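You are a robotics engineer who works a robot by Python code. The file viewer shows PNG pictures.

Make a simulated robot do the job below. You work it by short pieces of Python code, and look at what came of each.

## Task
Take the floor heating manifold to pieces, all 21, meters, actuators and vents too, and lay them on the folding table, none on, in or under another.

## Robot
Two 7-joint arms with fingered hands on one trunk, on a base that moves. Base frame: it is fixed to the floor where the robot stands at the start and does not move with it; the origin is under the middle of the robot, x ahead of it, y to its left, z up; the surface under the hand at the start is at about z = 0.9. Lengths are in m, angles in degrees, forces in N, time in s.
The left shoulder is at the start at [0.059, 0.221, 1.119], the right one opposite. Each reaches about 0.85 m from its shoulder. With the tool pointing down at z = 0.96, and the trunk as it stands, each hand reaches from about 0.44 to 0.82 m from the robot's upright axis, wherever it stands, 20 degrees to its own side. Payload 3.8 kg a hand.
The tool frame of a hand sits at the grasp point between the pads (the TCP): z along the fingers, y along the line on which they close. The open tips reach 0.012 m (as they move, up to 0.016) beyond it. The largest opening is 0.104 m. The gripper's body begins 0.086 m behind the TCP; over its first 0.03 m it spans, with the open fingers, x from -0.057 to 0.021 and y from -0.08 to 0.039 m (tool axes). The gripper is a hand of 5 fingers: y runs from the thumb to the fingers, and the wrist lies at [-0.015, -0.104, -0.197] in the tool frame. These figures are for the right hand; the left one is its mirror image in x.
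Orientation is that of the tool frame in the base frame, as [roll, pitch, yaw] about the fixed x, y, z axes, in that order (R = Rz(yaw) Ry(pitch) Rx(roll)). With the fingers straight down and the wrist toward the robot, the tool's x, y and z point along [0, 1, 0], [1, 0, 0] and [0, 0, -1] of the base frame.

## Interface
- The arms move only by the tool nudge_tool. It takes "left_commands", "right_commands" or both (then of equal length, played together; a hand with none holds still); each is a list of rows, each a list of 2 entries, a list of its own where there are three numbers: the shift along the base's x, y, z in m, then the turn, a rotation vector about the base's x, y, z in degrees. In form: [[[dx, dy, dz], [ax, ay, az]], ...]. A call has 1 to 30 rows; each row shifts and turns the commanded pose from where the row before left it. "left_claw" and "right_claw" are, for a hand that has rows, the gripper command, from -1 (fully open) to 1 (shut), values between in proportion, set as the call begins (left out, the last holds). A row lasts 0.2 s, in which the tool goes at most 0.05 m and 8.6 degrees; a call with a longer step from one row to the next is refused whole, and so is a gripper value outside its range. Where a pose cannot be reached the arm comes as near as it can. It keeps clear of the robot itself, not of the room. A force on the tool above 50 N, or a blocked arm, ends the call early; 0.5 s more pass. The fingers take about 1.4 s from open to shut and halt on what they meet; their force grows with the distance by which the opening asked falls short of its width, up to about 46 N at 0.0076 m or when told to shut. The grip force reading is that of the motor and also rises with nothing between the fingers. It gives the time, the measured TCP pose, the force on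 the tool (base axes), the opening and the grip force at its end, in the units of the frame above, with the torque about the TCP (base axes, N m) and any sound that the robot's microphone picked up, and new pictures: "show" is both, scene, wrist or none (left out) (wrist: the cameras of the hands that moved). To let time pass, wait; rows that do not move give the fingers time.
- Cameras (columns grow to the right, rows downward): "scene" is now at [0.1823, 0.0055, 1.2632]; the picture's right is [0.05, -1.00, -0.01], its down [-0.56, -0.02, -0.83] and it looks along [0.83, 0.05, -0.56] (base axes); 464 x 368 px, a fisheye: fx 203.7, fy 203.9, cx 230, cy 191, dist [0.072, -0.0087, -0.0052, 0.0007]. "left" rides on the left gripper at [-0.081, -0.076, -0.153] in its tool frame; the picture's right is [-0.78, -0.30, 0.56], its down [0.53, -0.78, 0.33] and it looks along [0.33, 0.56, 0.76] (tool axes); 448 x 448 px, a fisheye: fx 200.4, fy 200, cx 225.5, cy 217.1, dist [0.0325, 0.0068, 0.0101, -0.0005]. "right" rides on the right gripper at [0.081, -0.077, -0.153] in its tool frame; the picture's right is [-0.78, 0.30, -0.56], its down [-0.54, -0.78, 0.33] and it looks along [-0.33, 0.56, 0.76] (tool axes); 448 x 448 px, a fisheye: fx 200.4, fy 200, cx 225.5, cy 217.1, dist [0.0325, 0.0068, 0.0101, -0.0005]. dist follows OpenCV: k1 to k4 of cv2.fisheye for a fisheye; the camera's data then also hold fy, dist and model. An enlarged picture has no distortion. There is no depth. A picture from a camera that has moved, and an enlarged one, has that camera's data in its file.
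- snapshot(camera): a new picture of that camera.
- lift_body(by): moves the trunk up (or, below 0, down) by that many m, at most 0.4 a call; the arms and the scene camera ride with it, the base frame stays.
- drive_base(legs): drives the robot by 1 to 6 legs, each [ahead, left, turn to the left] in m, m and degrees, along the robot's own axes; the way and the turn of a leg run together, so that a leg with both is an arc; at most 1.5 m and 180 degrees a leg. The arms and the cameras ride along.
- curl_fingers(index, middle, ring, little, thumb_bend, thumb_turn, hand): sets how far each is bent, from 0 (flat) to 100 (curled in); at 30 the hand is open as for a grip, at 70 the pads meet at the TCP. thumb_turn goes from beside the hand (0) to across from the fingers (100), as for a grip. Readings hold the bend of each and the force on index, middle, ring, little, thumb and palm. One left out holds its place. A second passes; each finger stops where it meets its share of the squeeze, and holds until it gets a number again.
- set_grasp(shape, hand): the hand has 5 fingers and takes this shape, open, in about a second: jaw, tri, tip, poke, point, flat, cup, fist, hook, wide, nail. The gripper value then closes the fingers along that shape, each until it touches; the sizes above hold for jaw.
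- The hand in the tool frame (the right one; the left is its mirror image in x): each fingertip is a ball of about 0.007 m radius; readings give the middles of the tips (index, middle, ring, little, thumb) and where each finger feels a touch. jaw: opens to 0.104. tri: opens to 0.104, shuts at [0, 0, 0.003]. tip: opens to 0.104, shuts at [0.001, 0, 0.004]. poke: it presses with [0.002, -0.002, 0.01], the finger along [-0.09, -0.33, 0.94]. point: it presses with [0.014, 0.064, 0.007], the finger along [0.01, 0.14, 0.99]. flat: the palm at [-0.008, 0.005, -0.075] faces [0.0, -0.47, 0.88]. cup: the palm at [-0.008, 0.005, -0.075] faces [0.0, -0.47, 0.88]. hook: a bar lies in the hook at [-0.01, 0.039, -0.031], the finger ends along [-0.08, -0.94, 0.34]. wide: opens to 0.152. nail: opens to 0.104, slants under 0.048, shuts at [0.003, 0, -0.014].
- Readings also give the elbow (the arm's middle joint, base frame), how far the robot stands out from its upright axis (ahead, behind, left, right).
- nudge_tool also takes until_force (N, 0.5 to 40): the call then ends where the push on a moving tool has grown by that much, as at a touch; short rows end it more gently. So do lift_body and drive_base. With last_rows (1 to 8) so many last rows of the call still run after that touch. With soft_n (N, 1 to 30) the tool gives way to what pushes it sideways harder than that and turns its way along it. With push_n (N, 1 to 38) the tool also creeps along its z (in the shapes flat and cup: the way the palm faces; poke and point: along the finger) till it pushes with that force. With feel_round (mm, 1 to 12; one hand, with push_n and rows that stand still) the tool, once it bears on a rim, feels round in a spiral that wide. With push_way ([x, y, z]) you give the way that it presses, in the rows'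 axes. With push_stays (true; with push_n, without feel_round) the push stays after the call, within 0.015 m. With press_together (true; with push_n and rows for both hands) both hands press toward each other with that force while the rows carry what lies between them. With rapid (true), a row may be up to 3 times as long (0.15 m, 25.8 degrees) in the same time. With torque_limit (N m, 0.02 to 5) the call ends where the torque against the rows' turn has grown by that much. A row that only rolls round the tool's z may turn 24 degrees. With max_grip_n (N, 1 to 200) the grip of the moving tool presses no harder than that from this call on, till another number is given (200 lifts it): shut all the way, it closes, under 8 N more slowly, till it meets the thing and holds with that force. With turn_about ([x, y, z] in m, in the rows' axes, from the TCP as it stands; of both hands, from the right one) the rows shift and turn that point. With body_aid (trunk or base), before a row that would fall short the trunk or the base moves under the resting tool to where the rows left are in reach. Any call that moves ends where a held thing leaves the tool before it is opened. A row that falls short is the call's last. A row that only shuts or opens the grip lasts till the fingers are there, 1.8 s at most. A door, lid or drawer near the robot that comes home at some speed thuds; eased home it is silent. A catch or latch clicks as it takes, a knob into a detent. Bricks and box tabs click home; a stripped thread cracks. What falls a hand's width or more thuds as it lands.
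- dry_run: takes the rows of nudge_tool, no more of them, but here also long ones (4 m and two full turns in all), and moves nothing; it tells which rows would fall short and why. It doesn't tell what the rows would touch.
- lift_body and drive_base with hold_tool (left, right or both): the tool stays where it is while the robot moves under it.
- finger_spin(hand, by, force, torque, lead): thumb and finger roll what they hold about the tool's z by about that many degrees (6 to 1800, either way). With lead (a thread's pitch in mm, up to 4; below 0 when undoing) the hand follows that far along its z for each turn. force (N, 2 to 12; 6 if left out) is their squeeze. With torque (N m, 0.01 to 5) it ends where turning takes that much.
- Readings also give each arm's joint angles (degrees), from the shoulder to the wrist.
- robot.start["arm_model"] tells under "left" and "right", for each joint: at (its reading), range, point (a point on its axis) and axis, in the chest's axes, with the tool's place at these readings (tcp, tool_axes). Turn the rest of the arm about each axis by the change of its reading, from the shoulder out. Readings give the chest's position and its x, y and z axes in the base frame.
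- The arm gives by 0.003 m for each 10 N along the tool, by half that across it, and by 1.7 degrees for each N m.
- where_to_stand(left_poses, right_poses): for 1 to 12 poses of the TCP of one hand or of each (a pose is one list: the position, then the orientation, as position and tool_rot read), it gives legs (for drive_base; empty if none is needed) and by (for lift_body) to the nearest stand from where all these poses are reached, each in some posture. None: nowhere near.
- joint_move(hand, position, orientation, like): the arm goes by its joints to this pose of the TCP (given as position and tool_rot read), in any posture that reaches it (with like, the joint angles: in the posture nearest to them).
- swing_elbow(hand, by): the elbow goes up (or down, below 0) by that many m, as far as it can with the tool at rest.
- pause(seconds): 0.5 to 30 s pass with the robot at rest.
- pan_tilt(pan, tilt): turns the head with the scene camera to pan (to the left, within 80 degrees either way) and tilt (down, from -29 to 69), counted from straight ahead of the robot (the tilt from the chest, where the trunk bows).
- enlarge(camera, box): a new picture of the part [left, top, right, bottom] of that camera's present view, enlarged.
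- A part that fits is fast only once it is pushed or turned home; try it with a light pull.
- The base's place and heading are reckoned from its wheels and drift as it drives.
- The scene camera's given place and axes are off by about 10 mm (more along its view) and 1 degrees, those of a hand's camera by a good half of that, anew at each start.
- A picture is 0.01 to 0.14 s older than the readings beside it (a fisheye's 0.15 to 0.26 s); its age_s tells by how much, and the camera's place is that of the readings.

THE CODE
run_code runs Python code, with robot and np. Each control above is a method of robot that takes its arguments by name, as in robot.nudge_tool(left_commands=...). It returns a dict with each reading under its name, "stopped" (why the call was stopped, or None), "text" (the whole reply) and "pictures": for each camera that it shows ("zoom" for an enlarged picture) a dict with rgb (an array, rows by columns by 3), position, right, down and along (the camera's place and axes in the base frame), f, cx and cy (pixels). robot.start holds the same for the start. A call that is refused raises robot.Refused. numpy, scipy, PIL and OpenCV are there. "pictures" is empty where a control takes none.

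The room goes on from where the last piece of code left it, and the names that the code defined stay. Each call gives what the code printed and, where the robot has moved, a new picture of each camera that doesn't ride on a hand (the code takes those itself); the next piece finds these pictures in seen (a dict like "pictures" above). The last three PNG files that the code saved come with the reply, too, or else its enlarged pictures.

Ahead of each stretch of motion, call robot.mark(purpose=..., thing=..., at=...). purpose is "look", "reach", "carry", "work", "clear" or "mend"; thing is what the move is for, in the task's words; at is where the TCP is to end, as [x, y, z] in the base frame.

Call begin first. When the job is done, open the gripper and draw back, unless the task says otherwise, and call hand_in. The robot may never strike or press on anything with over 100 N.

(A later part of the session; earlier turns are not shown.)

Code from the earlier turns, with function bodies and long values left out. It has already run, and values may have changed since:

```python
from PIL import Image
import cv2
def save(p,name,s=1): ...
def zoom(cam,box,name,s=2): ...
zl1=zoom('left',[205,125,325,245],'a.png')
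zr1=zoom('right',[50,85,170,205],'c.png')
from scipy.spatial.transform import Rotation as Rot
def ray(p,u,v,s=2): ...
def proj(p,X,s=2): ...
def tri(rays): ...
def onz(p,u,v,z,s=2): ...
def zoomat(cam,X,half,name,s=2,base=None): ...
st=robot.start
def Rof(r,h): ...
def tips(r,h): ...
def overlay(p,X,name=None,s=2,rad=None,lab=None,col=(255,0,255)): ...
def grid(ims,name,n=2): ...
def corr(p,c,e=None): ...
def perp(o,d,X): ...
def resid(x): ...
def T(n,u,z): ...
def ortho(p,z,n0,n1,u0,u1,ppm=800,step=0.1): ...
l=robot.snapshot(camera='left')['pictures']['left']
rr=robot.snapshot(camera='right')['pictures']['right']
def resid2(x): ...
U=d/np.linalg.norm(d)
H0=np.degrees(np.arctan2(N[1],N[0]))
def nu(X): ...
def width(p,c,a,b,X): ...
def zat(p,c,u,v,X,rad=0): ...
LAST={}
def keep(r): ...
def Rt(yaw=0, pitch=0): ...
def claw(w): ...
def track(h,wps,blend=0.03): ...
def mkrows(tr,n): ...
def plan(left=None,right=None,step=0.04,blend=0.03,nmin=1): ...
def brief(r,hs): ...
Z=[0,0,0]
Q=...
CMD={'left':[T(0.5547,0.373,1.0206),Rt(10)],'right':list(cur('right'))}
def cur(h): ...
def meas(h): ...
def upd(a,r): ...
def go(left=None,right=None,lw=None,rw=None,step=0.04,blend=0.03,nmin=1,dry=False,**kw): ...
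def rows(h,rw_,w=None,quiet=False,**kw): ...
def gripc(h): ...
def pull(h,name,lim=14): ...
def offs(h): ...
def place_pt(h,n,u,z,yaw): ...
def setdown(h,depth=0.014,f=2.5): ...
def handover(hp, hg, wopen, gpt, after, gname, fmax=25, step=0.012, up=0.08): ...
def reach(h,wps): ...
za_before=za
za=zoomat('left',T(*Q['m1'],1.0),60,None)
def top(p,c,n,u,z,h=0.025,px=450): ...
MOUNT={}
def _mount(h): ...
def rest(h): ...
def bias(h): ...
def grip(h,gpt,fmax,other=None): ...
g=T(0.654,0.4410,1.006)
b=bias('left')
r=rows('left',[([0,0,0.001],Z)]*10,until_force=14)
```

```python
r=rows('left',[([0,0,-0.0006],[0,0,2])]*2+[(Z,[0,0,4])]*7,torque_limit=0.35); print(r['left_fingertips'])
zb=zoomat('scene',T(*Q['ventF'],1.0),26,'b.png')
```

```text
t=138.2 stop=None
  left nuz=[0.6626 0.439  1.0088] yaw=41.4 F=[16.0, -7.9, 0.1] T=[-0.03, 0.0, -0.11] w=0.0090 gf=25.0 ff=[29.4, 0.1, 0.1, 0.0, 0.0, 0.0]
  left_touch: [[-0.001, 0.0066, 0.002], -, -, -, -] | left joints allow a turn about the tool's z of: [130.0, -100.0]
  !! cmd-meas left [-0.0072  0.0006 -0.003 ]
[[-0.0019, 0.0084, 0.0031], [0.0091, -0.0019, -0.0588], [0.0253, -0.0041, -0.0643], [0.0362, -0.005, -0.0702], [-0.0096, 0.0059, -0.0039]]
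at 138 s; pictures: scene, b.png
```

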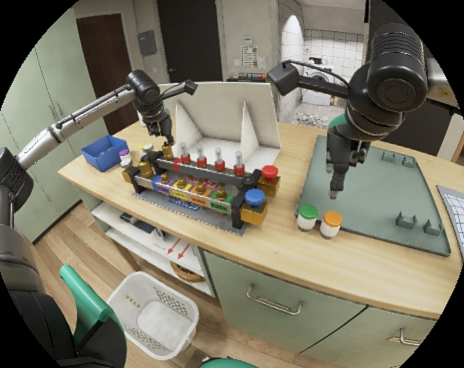

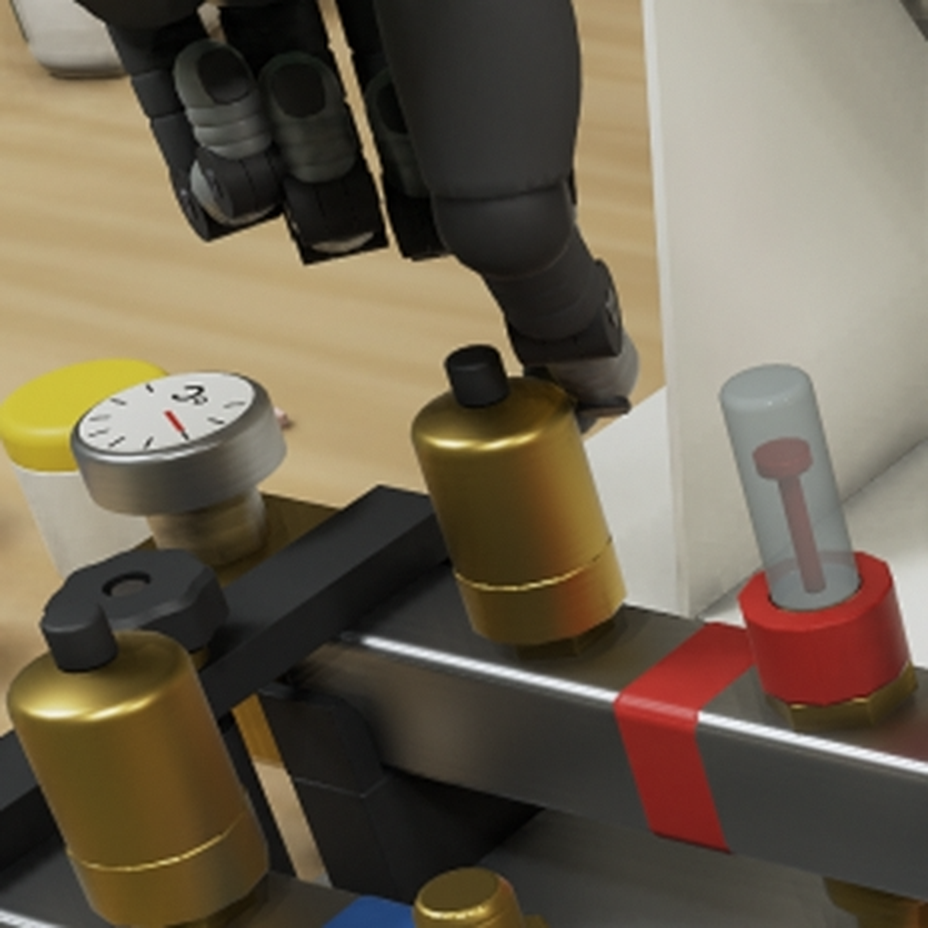

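```python
CMD['left']=list(rest('left'))
for n_,z_,yaw in[(0.76,1.21,90),(0.74,1.21,90),(0.72,1.21,90),(0.76,1.21,70),(0.74,1.21,70),(0.70,1.21,90)]:
    print(n_,z_,yaw,reach('left',[(T(0.665,0.44,1.13),None),(T(0.67,0.40,z_),Rt(yaw)),(T(n_,0.36,z_),Rt(yaw))]))
robot.mark(purpose='mend',thing='air vent',at=list(T(0.668,0.445,1.05)))
r=rows('left',[(Rt(41)[:,1]*0.003,Z),(np.array([0,0,0.004])+Rt(41)[:,1]*0.002,Z),([0,0,0.012],Z),([0,0,0.02],Z)],w=0.012)
```

```text
0.76 1.21 90 ort: row 12, 13 (row 12: the arm is stretched; short by 0.003 m and 0.0 degrees; no clear posture reaches the last po
0.74 1.21 90 ort: row 13 (row 13: the arm is stretched; short by 0.007 m and 0.0 degrees; the last pose is in reach with the trunk
0.72 1.21 90 ok
0.76 1.21 70 ok
0.74 1.21 70 ok
0.7 1.21 90 ok
t=139.5 stop=None
  left nuz=[0.6577 0.4407 1.0454] yaw=42.0 F=[-0.1, 0.4, 0.4] T=[-0.02, 0.02, -0.01] w=0.0104 gf=0.1 ff=[0.0, 0.0, 0.0, 0.0, 0.0, 0.0]
  left joints allow a turn about the tool's z of: [120.0, -100.0]
  !! cmd-meas left [ 0.0084  0.0011 -0.0018]
at 139 s; pictures: scene
```

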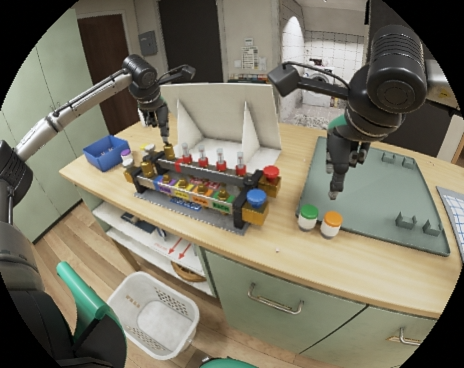

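```python
CMD['left']=list(rest('left'))
W=[(T(0.66,0.42,1.15),Rt(50)),(T(0.69,0.38,1.215),Rt(65)),(T(0.765,0.34,1.215),Rt(70))]
if go(left=W,dry=True):
    robot.mark(purpose='look',thing='instruction card of the manifold',at=list(W[-1][0]))
    r=go(left=W,lw=0.06,step=0.035)
    lc=robot.snapshot(camera='left')['pictures']['left']; save(lc,'a.png',2)
    zc=zoomat('left',T(0.85,0.37,1.035),110,'b.png',base=lc)
```

```text
['every row is in reach']
t=141.9 stop=None
  left nuz=[0.7623 0.34   1.2149] yaw=69.7 F=[-0.5, 0.3, -0.1] T=[0.01, 0.01, -0.01] w=0.0627 gf=0.0 ff=[0.0, 0.0, 0.0, 0.0, 0.1, 0.1]
  left joints allow a turn about the tool's z of: [0.0, 0.0]
at 142 s; pictures: scene, a.png, b.png
```

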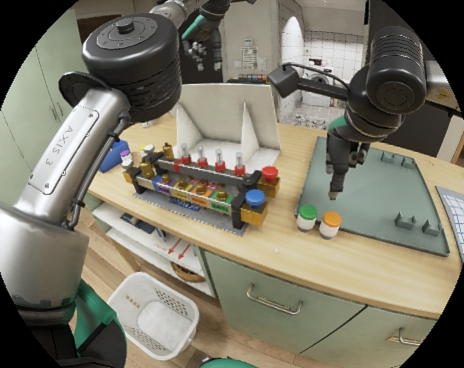

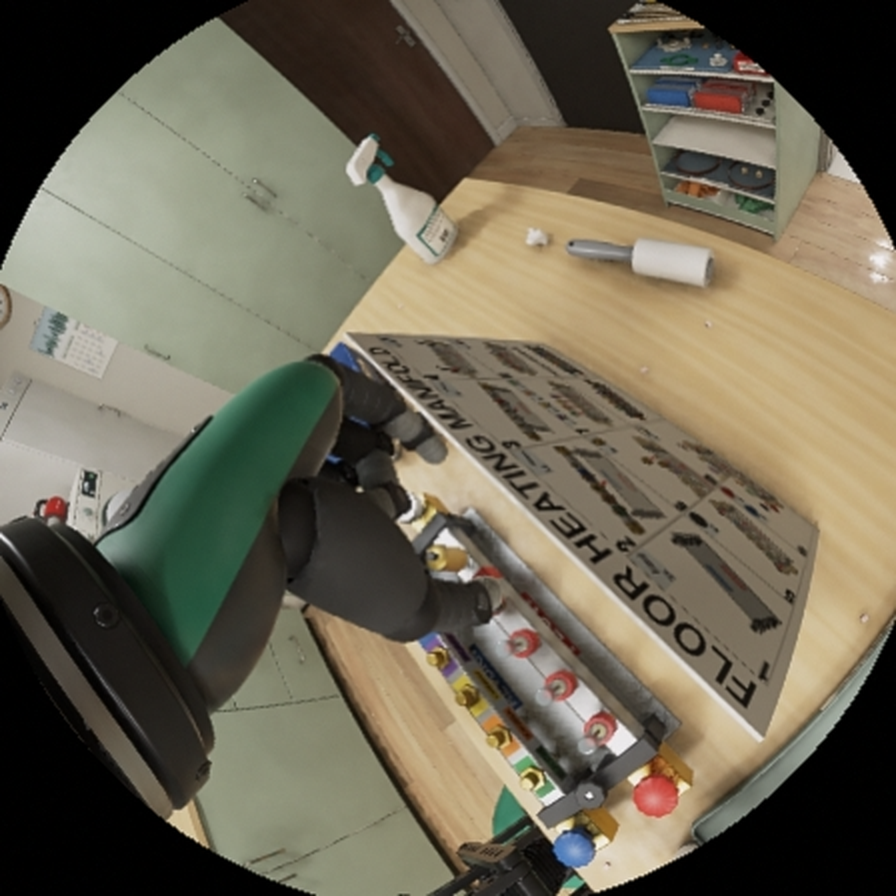

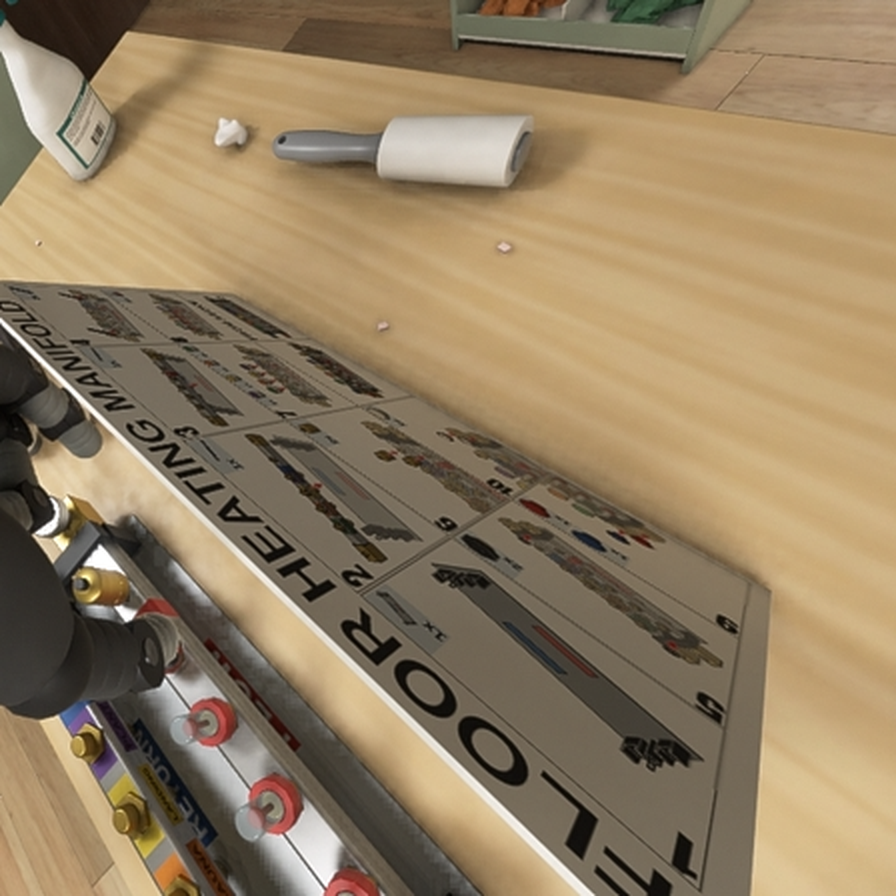

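```python
top_=T(0.773,0.17,1.167); bot_=T(0.925,0.17,0.905)
dv=(bot_-top_); Lc=np.linalg.norm(dv); dv/=Lc; print(Lc)
ppm=4000; Wc=0.425
aa,bb=np.meshgrid((np.arange(int(Wc*ppm))+.5)/ppm,(np.arange(int(Lc*ppm))+.5)/ppm)
Xg=top_+aa[...,None]*U+bb[...,None]*dv
out=np.zeros(aa.shape+(3,),np.uint8); best=np.full(aa.shape,1e9)
for a_ in(0.05,0.13,0.21,0.29,0.37):
    for b_ in(0.06,0.15,0.25):
        Xc_=top_+a_*U+b_*dv
        half=int(np.clip(10/np.linalg.norm(Xc_-lc['position']),20,45))
        z=zoomat('left',Xc_,half,None,base=lc)
        uv=proj(corr(z,'l'),Xg.reshape(-1,3),1).reshape(*aa.shape,2).astype(np.float32)
        im=cv2.remap(z['rgb'],uv[...,0],uv[...,1],cv2.INTER_CUBIC)
        d=np.hypot(aa-a_,bb-b_); ok=(uv[...,0]>1)&(uv[...,0]<446)&(uv[...,1]>1)&(uv[...,1]<446)&(d<best)
        out[ok]=im[ok]; best[ok]=d[ok]
card=np.clip(out.astype(float)*1.8,0,255).astype(np.uint8)
Image.fromarray(card).save('a.png')
```

```text
0.3028993232082238
at 142 s; pictures: a.png
```

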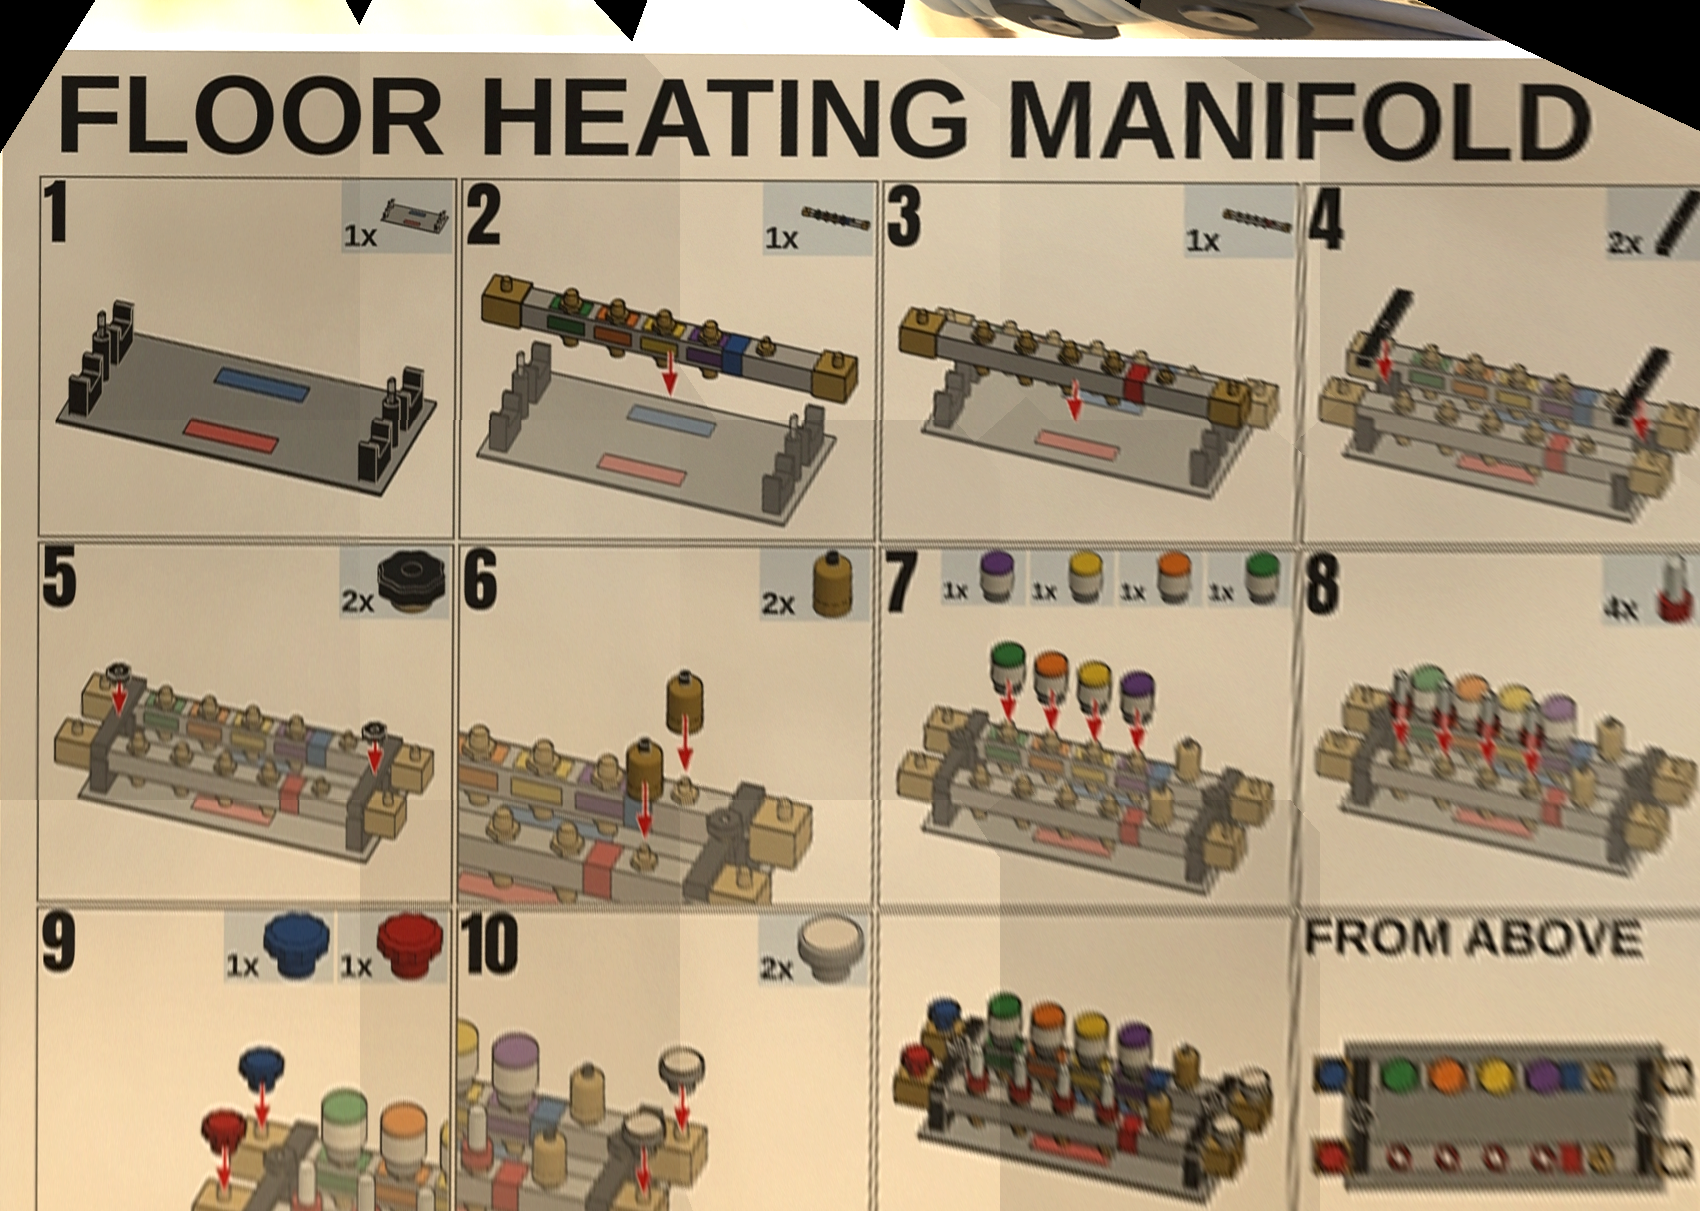

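```python
ppm=3600
aa,bb=np.meshgrid((np.arange(int(0.48*ppm))+.5)/ppm-0.01,0.21+(np.arange(int(0.16*ppm))+.5)/ppm)
Xg=top_+aa[...,None]*U+bb[...,None]*dv
out=np.zeros(aa.shape+(3,),np.uint8); best=np.full(aa.shape,1e9)
for a_ in(0.04,0.13,0.22,0.31,0.41):
    b_=0.29; Xc_=top_+a_*U+b_*dv
    z=zoomat('left',Xc_,24,None,base=lc)
    uv=proj(corr(z,'l'),Xg.reshape(-1,3),1).reshape(*aa.shape,2).astype(np.float32)
    im=cv2.remap(z['rgb'],uv[...,0],uv[...,1],cv2.INTER_CUBIC)
    d=np.hypot(aa-a_,bb-b_); ok=(uv[...,0]>1)&(uv[...,0]<446)&(uv[...,1]>1)&(uv[...,1]<446)&(d<best)
    out[ok]=im[ok]; best[ok]=d[ok]
Image.fromarray(np.clip(out.astype(float)*1.5,0,255).astype(np.uint8)).save('a.png')
Image.fromarray(card[550:900,40:880]).resize((1680,700),Image.LANCZOS).save('b.png')
zz=zoomat('left',T(0.63,0.19,0.99),38,'c.png',base=lc)
```

```text
at 142 s; pictures: a.png, b.png, c.png
```

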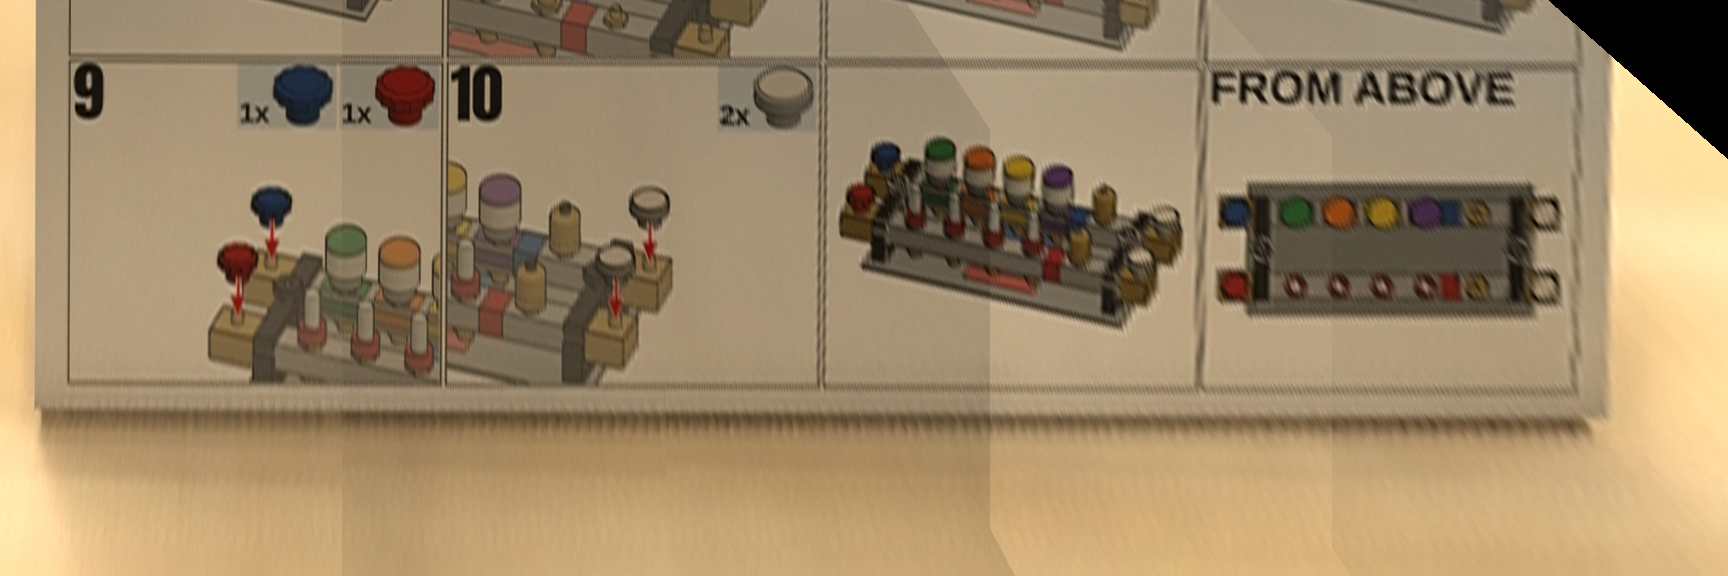

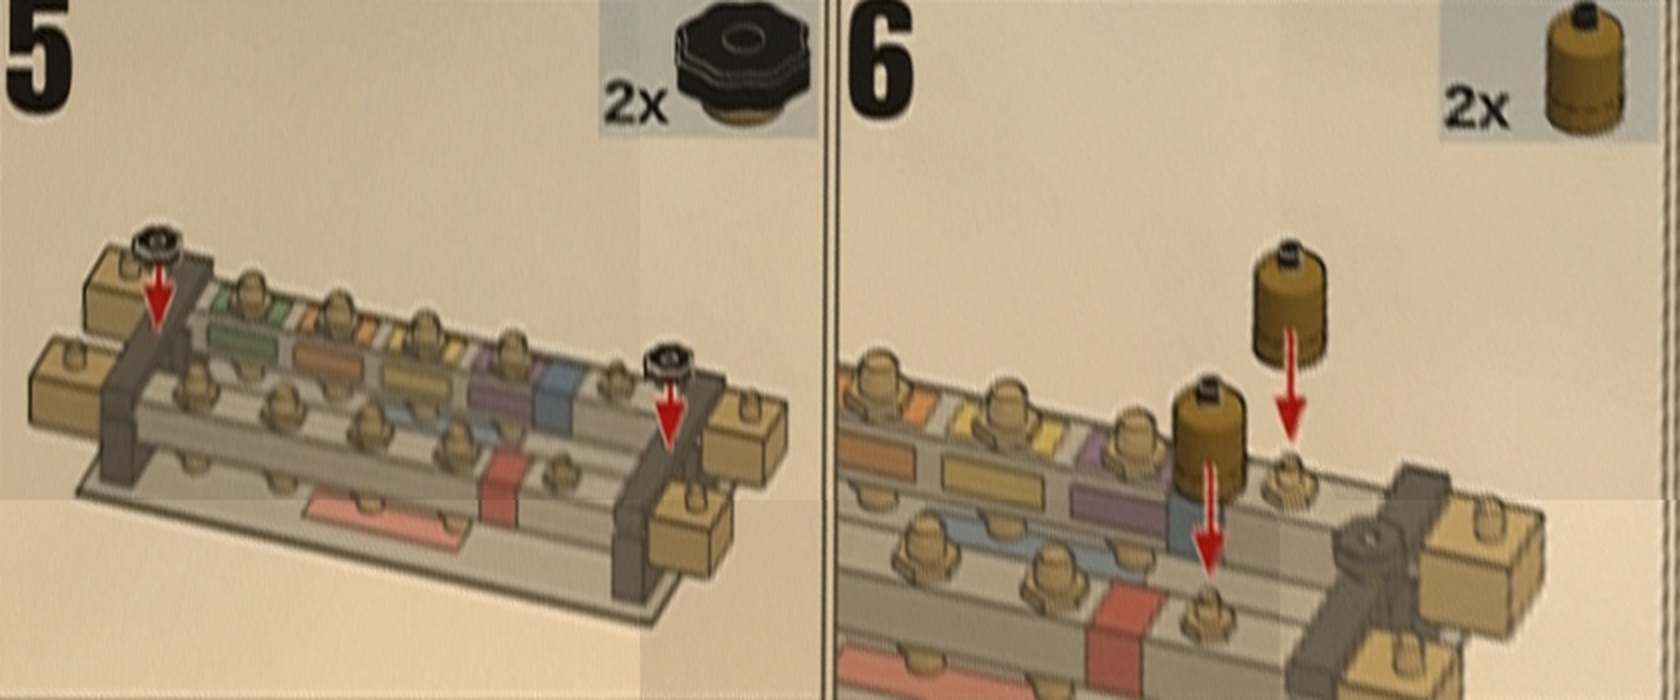

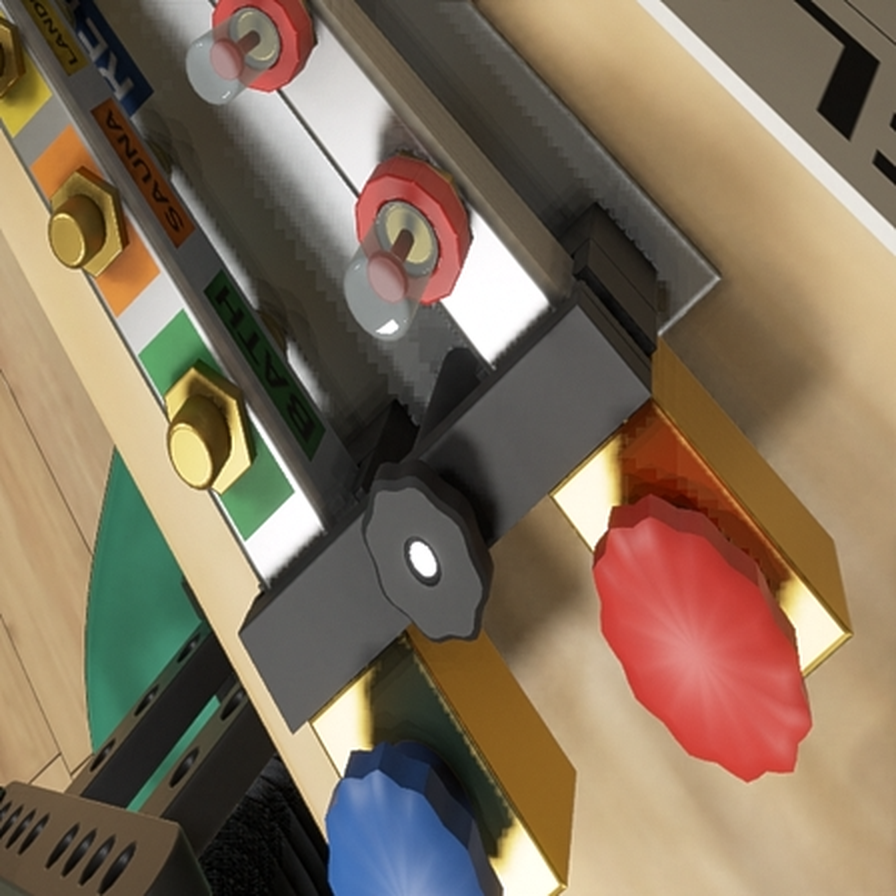

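```python
CMD['left']=list(rest('left'))
g=T(0.558,0.4405,1.003)
robot.mark(purpose='reach',thing='air vent',at=list(g))
r=keep(robot.set_grasp(shape='tri',hand='left')); print(r['left_fingertips'])
W=[(T(0.68,0.38,1.215),Rt(60)),(T(0.57,0.435,1.12),Rt(-10)),(T(0.558,0.4405,1.05),Rt(-20))]
if go(left=W+[(g,Rt(-20)),(g,Rt(70))],dry=True):
    r=go(left=W,lw=0.05,step=0.035); print(r['left_fingertips'],r['left_joint angles'])
    za=zoomat('left',T(*Q['ventN'],1.03),70,None); overlay(corr(za,'l'),np.vstack([tips(LAST,'left'),T(*Q['ventN'],1.0245)]),'a.png')
    zb=zoomat('scene',T(*Q['ventN'],1.04),36,'b.png')
```

```text
[[-0.0084, 0.0579, 0.003], [0.01, 0.0547, 0.0039], [0.0253, -0.008, -0.0565], [0.037, -0.0079, -0.0611], [-0.0004, -0.059, 0.0015]]
['every row is in reach']
t=147.4 stop=None
  left nuz=[0.5586 0.4422 1.0517] yaw=-19.9 F=[-0.3, -0.1, 0.1] T=[-0.01, 0.02, 0.01] w=0.0501 gf=0.1 ff=[0.0, 0.1, 0.1, 0.1, 0.1, 0.0]
  left joints allow a turn about the tool's z of: [90.0, -140.0]
[[-0.0085, 0.0318, 0.0029], [0.0086, 0.0322, 0.0035], [0.0253, -0.008, -0.0565], [0.037, -0.0079, -0.0611], [0.0, -0.0325, 0.0029]] [140.9, 97.5, -104.9, 99.3, 99.6, -80.3, -15.2]
at 147 s; pictures: scene, a.png, b.png
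```

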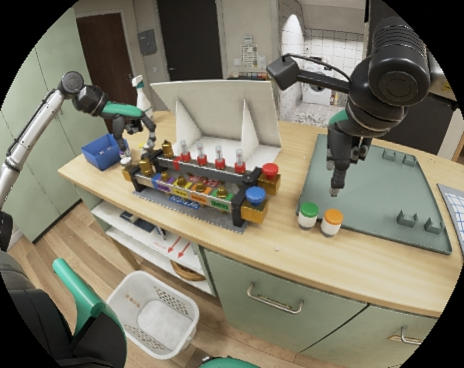

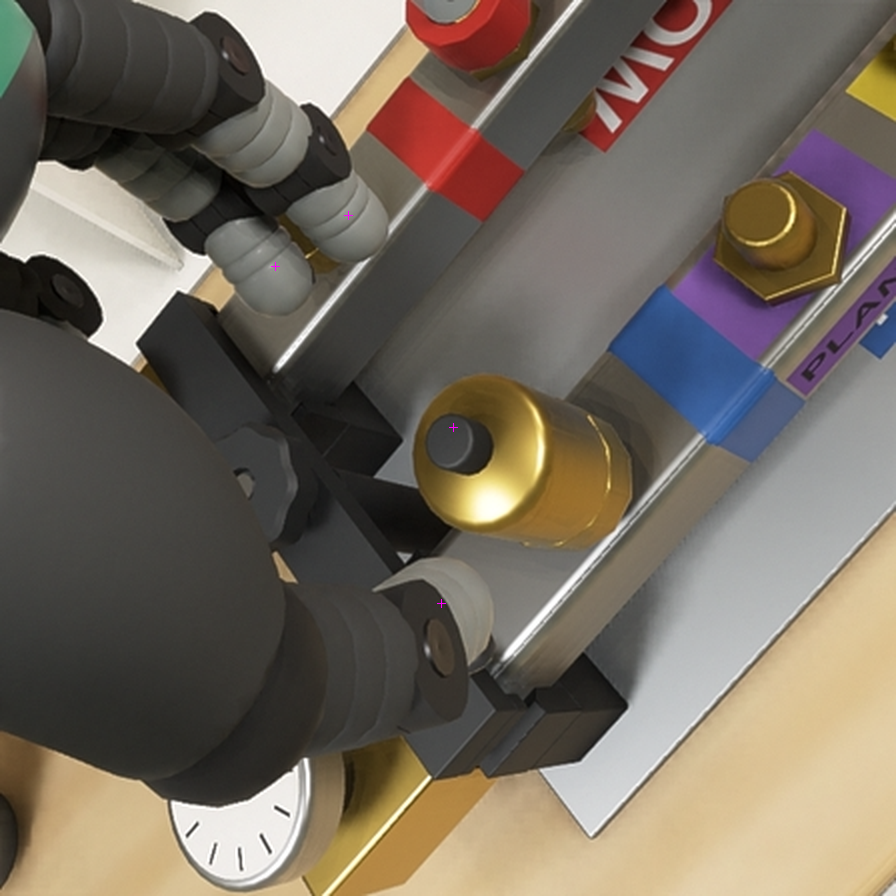

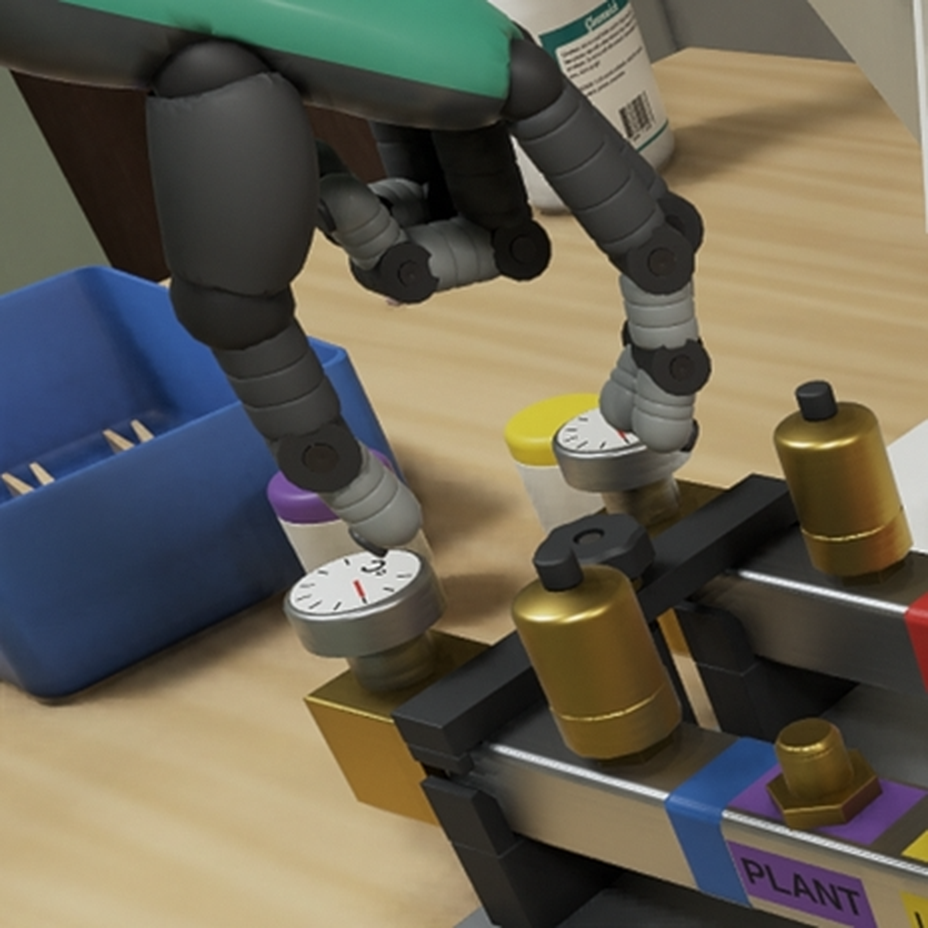

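```python
print(nu(onz(corr(za,'l'),450,443,1.0245)))
g=T(0.5575,0.4407,1.003); b=bias('left')
r=go(left=[(g+b,Rt(-20))],step=0.015)
r=grip('left',g,200); print(r['left_fingertips'])
robot.mark(purpose='work',thing='air vent',at=list(g))
for i in range(6):
    r=rows('left',[(Z,[0,0,2])]*2+[(Z,Z)]*2,quiet=True,torque_limit=0.4)
    Rm=Rof(r,'left'); print(i,r['stopped'],'yaw %.1f'%((np.degrees(np.arctan2(Rm[1,1],Rm[0,1]))-H0+180)%360-180),r['left_ft_force'],r['left_torque'],r['left_gripper_width'],r['left_finger forces'],np.array(r['left_fingertips'])[[0,1,4],:2].ravel(),[x for x in r['text'].split('\n') if 'heard' in x])
    if r['stopped'] or abs(r['left_torque'][2])>0.7 or abs(r['left_fingertips'][4][0])>0.005: break
zb=zoomat('scene',T(*Q['ventN'],1.0),28,'b.png')
```

```text
[0.5555 0.4431 1.0245]
t=148.6 stop=None
  left nuz=[0.557  0.4385 1.0014] yaw=-19.9 F=[0.1, -0.1, 0.4] T=[0.0, 0.02, 0.01] w=0.0501 gf=0.0 ff=[0.1, 0.0, 0.0, 0.0, 0.1, 0.0]
  left joints allow a turn about the tool's z of: [110.0, -170.0]
t=150.4 stop=None
  left nuz=[0.5583 0.4407 1.0051] yaw=-19.8 F=[0.3, -0.5, 0.2] T=[-0.01, -0.03, 0.07] w=0.0194 gf=35.3 ff=[15.1, 19.9, 0.0, 0.0, 28.8, 0.1]
  left_mean force: [-0.01, -0.1, 0.08] | left_touch: [[-0.0073, 0.008, 0.0042], [0.0047, 0.0103, 0.0039], -, -, [0.0007, -0.0164, 0.0026]] | right_mean force: [0.04, -0.01, -0.06] | left joints allow a turn about the tool's z of: [110.0, -160.0]
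  grip [0.5521 0.4373 1.002 ] corr [0.0018 0.0016 0.0011]
[[-0.0099, 0.0112, 0.0035], [0.0062, 0.0148, 0.0038], [0.0245, -0.0077, -0.058], [0.0359, -0.008, -0.0655], [-0.0007, -0.0205, 0.0027]]
0 None yaw -16.3 [-2.4, -1.8, -0.1] [-0.05, -0.03, -0.16] 0.0124 [20.5, 26.3, 0.1, 0.0, 41.4, 0.1] [-0.0089  0.0099  0.0087  0.0156  0.0023 -0.0201] []
1 None yaw -12.6 [-4.8, -3.8, -0.1] [-0.06, -0.04, -0.28] 0.0122 [21.7, 26.7, 0.0, 0.0, 42.6, 0.0] [-0.0086  0.0082  0.0081  0.0152  0.0029 -0.0199] []
2 None yaw -8.8 [-3.4, -2.9, 0.0] [-0.05, -0.03, -0.24] 0.0123 [23.0, 25.1, 0.1, 0.0, 41.5, 0.1] [-0.0088  0.0102  0.0095  0.0165  0.003  -0.02  ] []
3 stopped in row 3 (left hand): the held thing left the tool; the commanded pose is now the measured one yaw -5.8 [16.0, -7.1, -2.7] [-0.04, -0.03, -0.1] 0.0021 [0.1, 16.6, 0.0, 0.1, 0.1, 0.0] [-0.0069  0.004   0.0085  0.0025 -0.0159  0.0086] []
at 154 s; pictures: scene, b.png
```

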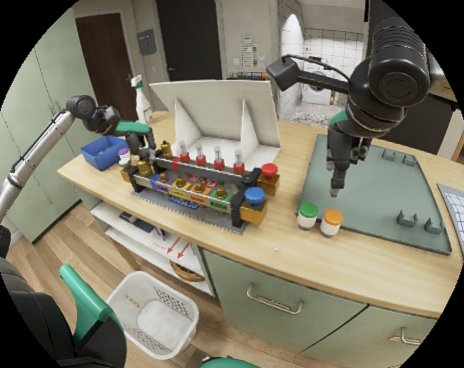

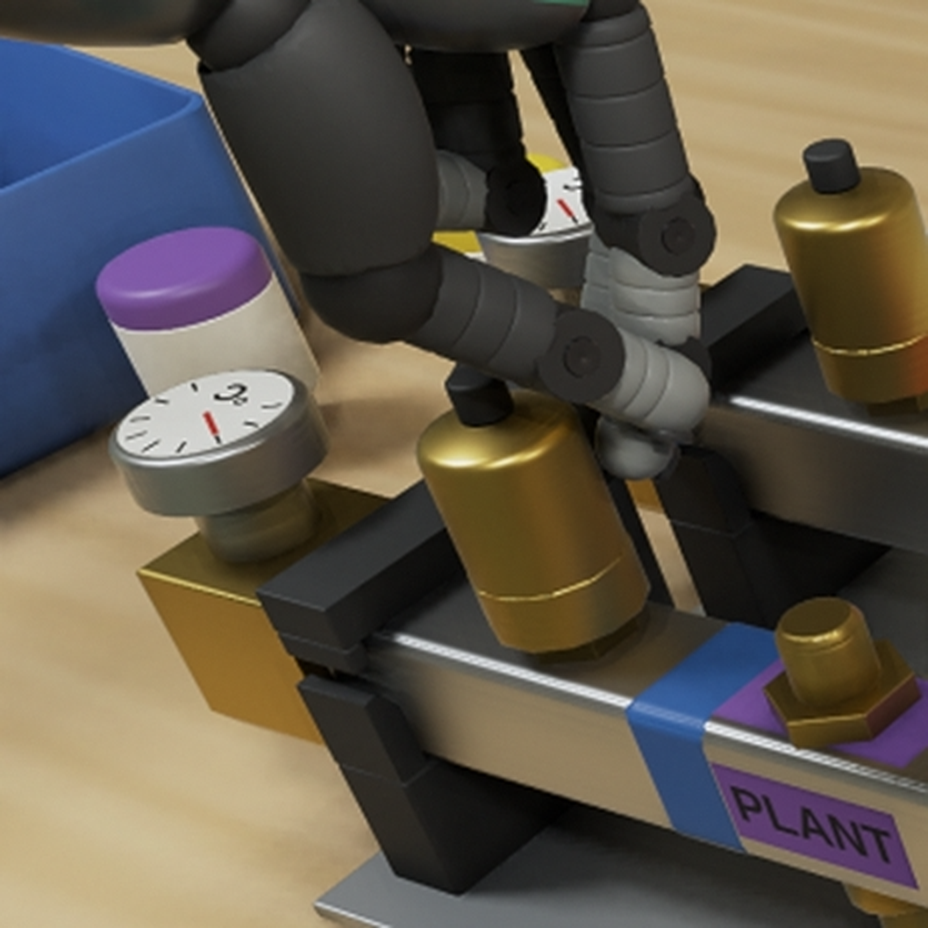

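```python
za_before=za
print(nu(rest('left')[0]))
robot.mark(purpose='mend',thing='air vent',at=list(T(0.5575,0.4407,1.045)))
CMD['left']=list(meas('left'))
r=rows('left',[([0,0,0.004],Z),([0,0,0.012],Z),([0,0,0.022],Z)],w=0.008,max_grip_n=12)
CMD['left']=list(rest('left'))
r=go(left=[(T(0.5565,0.4415,1.045),Rt(-20))],lw=0.05,step=0.01,nmin=4)
za=zoomat('left',T(*Q['ventN'],1.0),40,None)
zb=zoomat('scene',T(*Q['ventN'],0.995),14,'b.png'); zc=zoomat('scene',T(*Q['ventF'],0.995),14,'c.png')
overlay(corr(za,'l'),np.vstack([T(*Q['ventN'],1.0245)]),'a.png');
```

```text
[0.5709 0.4398 1.0027]
t=155.5 stop=None
  left nuz=[0.5663 0.4399 1.0422] yaw=-5.7 F=[0.4, 0.5, 0.2] T=[-0.02, -0.02, -0.01] w=0.0077 gf=0.1 ff=[0.0, 0.0, 0.1, 0.0, 0.0, 0.1]
  left joints allow a turn about the tool's z of: [100.0, -90.0]
t=157.9 stop=None
  left nuz=[0.5574 0.4403 1.0457] yaw=-20.1 F=[-0.4, 0.3, 0.5] T=[0.0, 0.02, -0.01] w=0.0493 gf=0.0 ff=[0.1, 0.1, 0.0, 0.1, 0.0, 0.0]
  left joints allow a turn about the tool's z of: [90.0, -100.0]
at 158 s; pictures: scene, b.png, c.png, a.png
```

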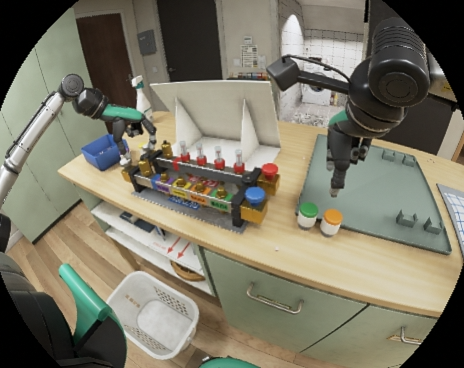

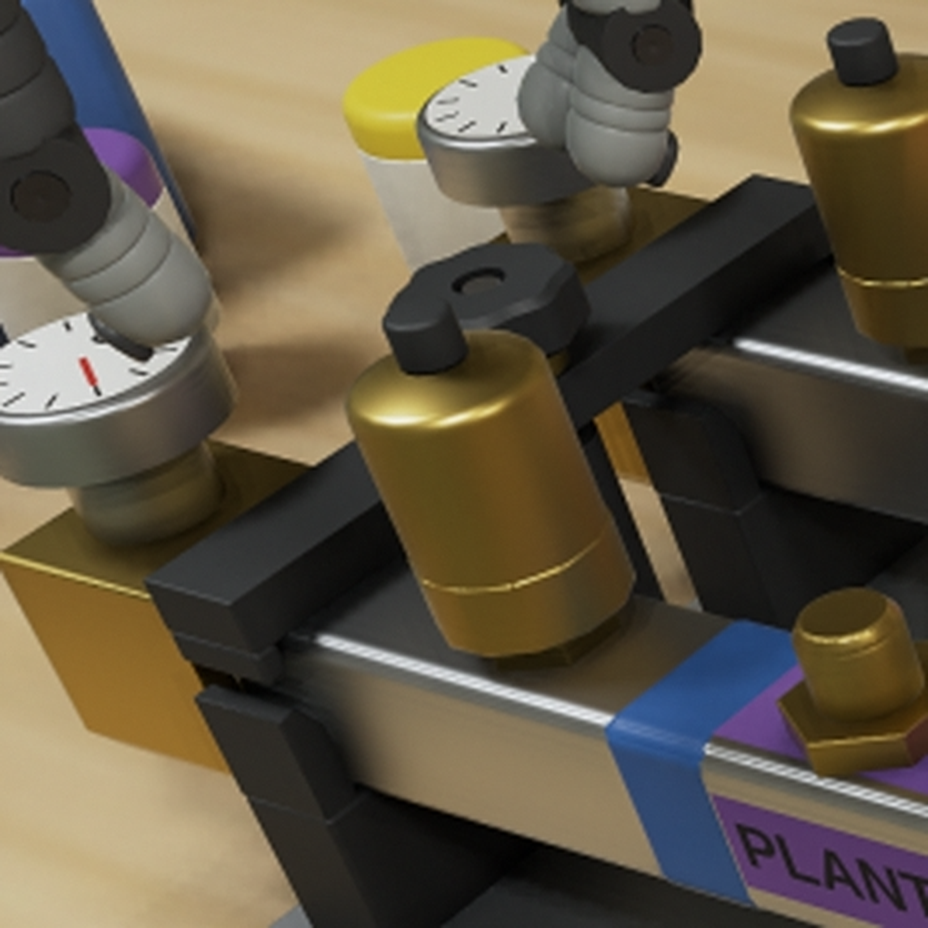

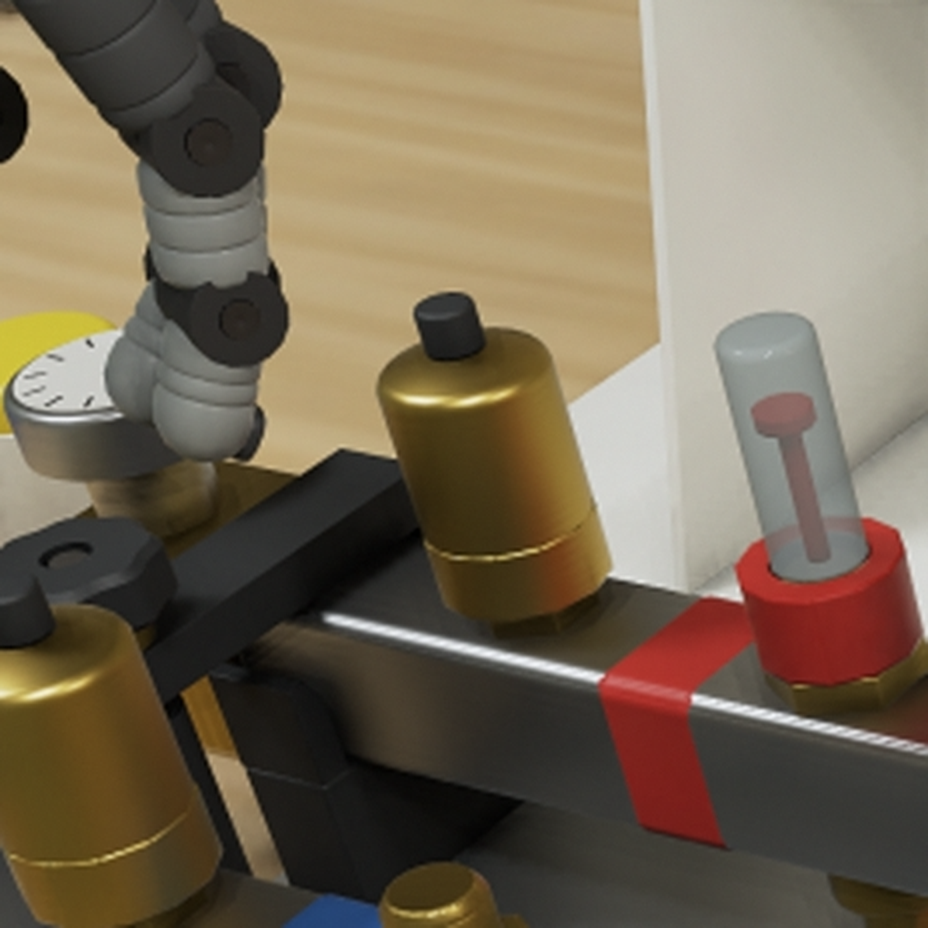

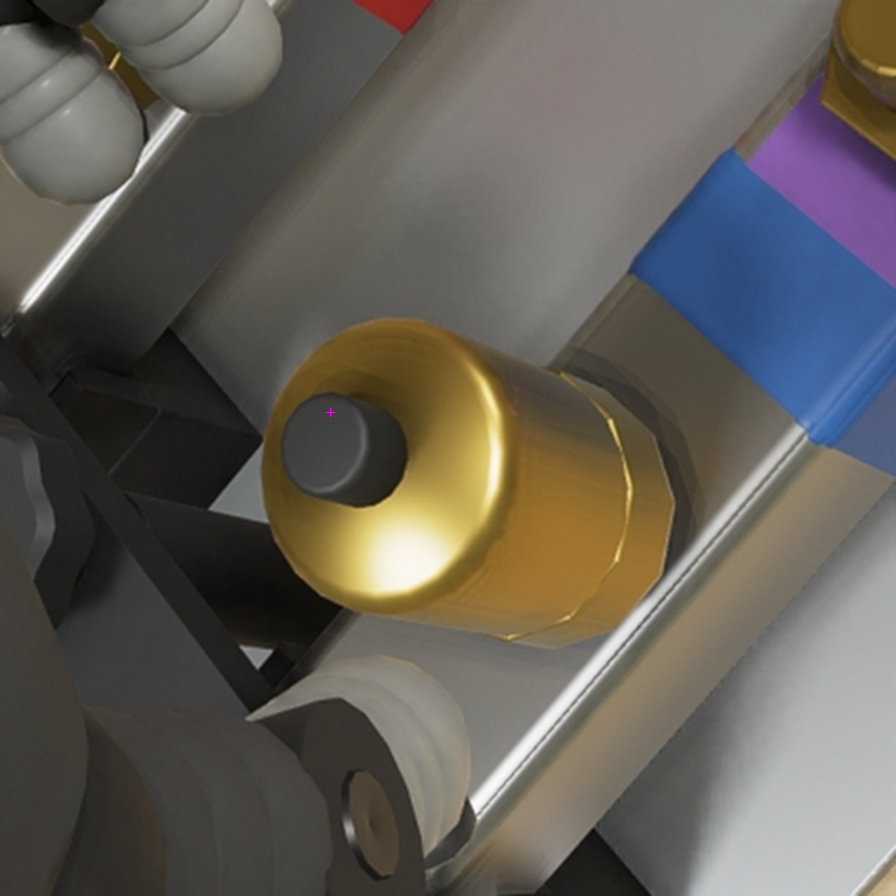

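```python
grid([top(za_before,'l',0.5555,0.443,0.9835,px=600,h=0.03),top(za,'l',0.5555,0.443,0.9835,px=600,h=0.03)],'a.png')
```

```text
at 158 s; pictures: a.png
```

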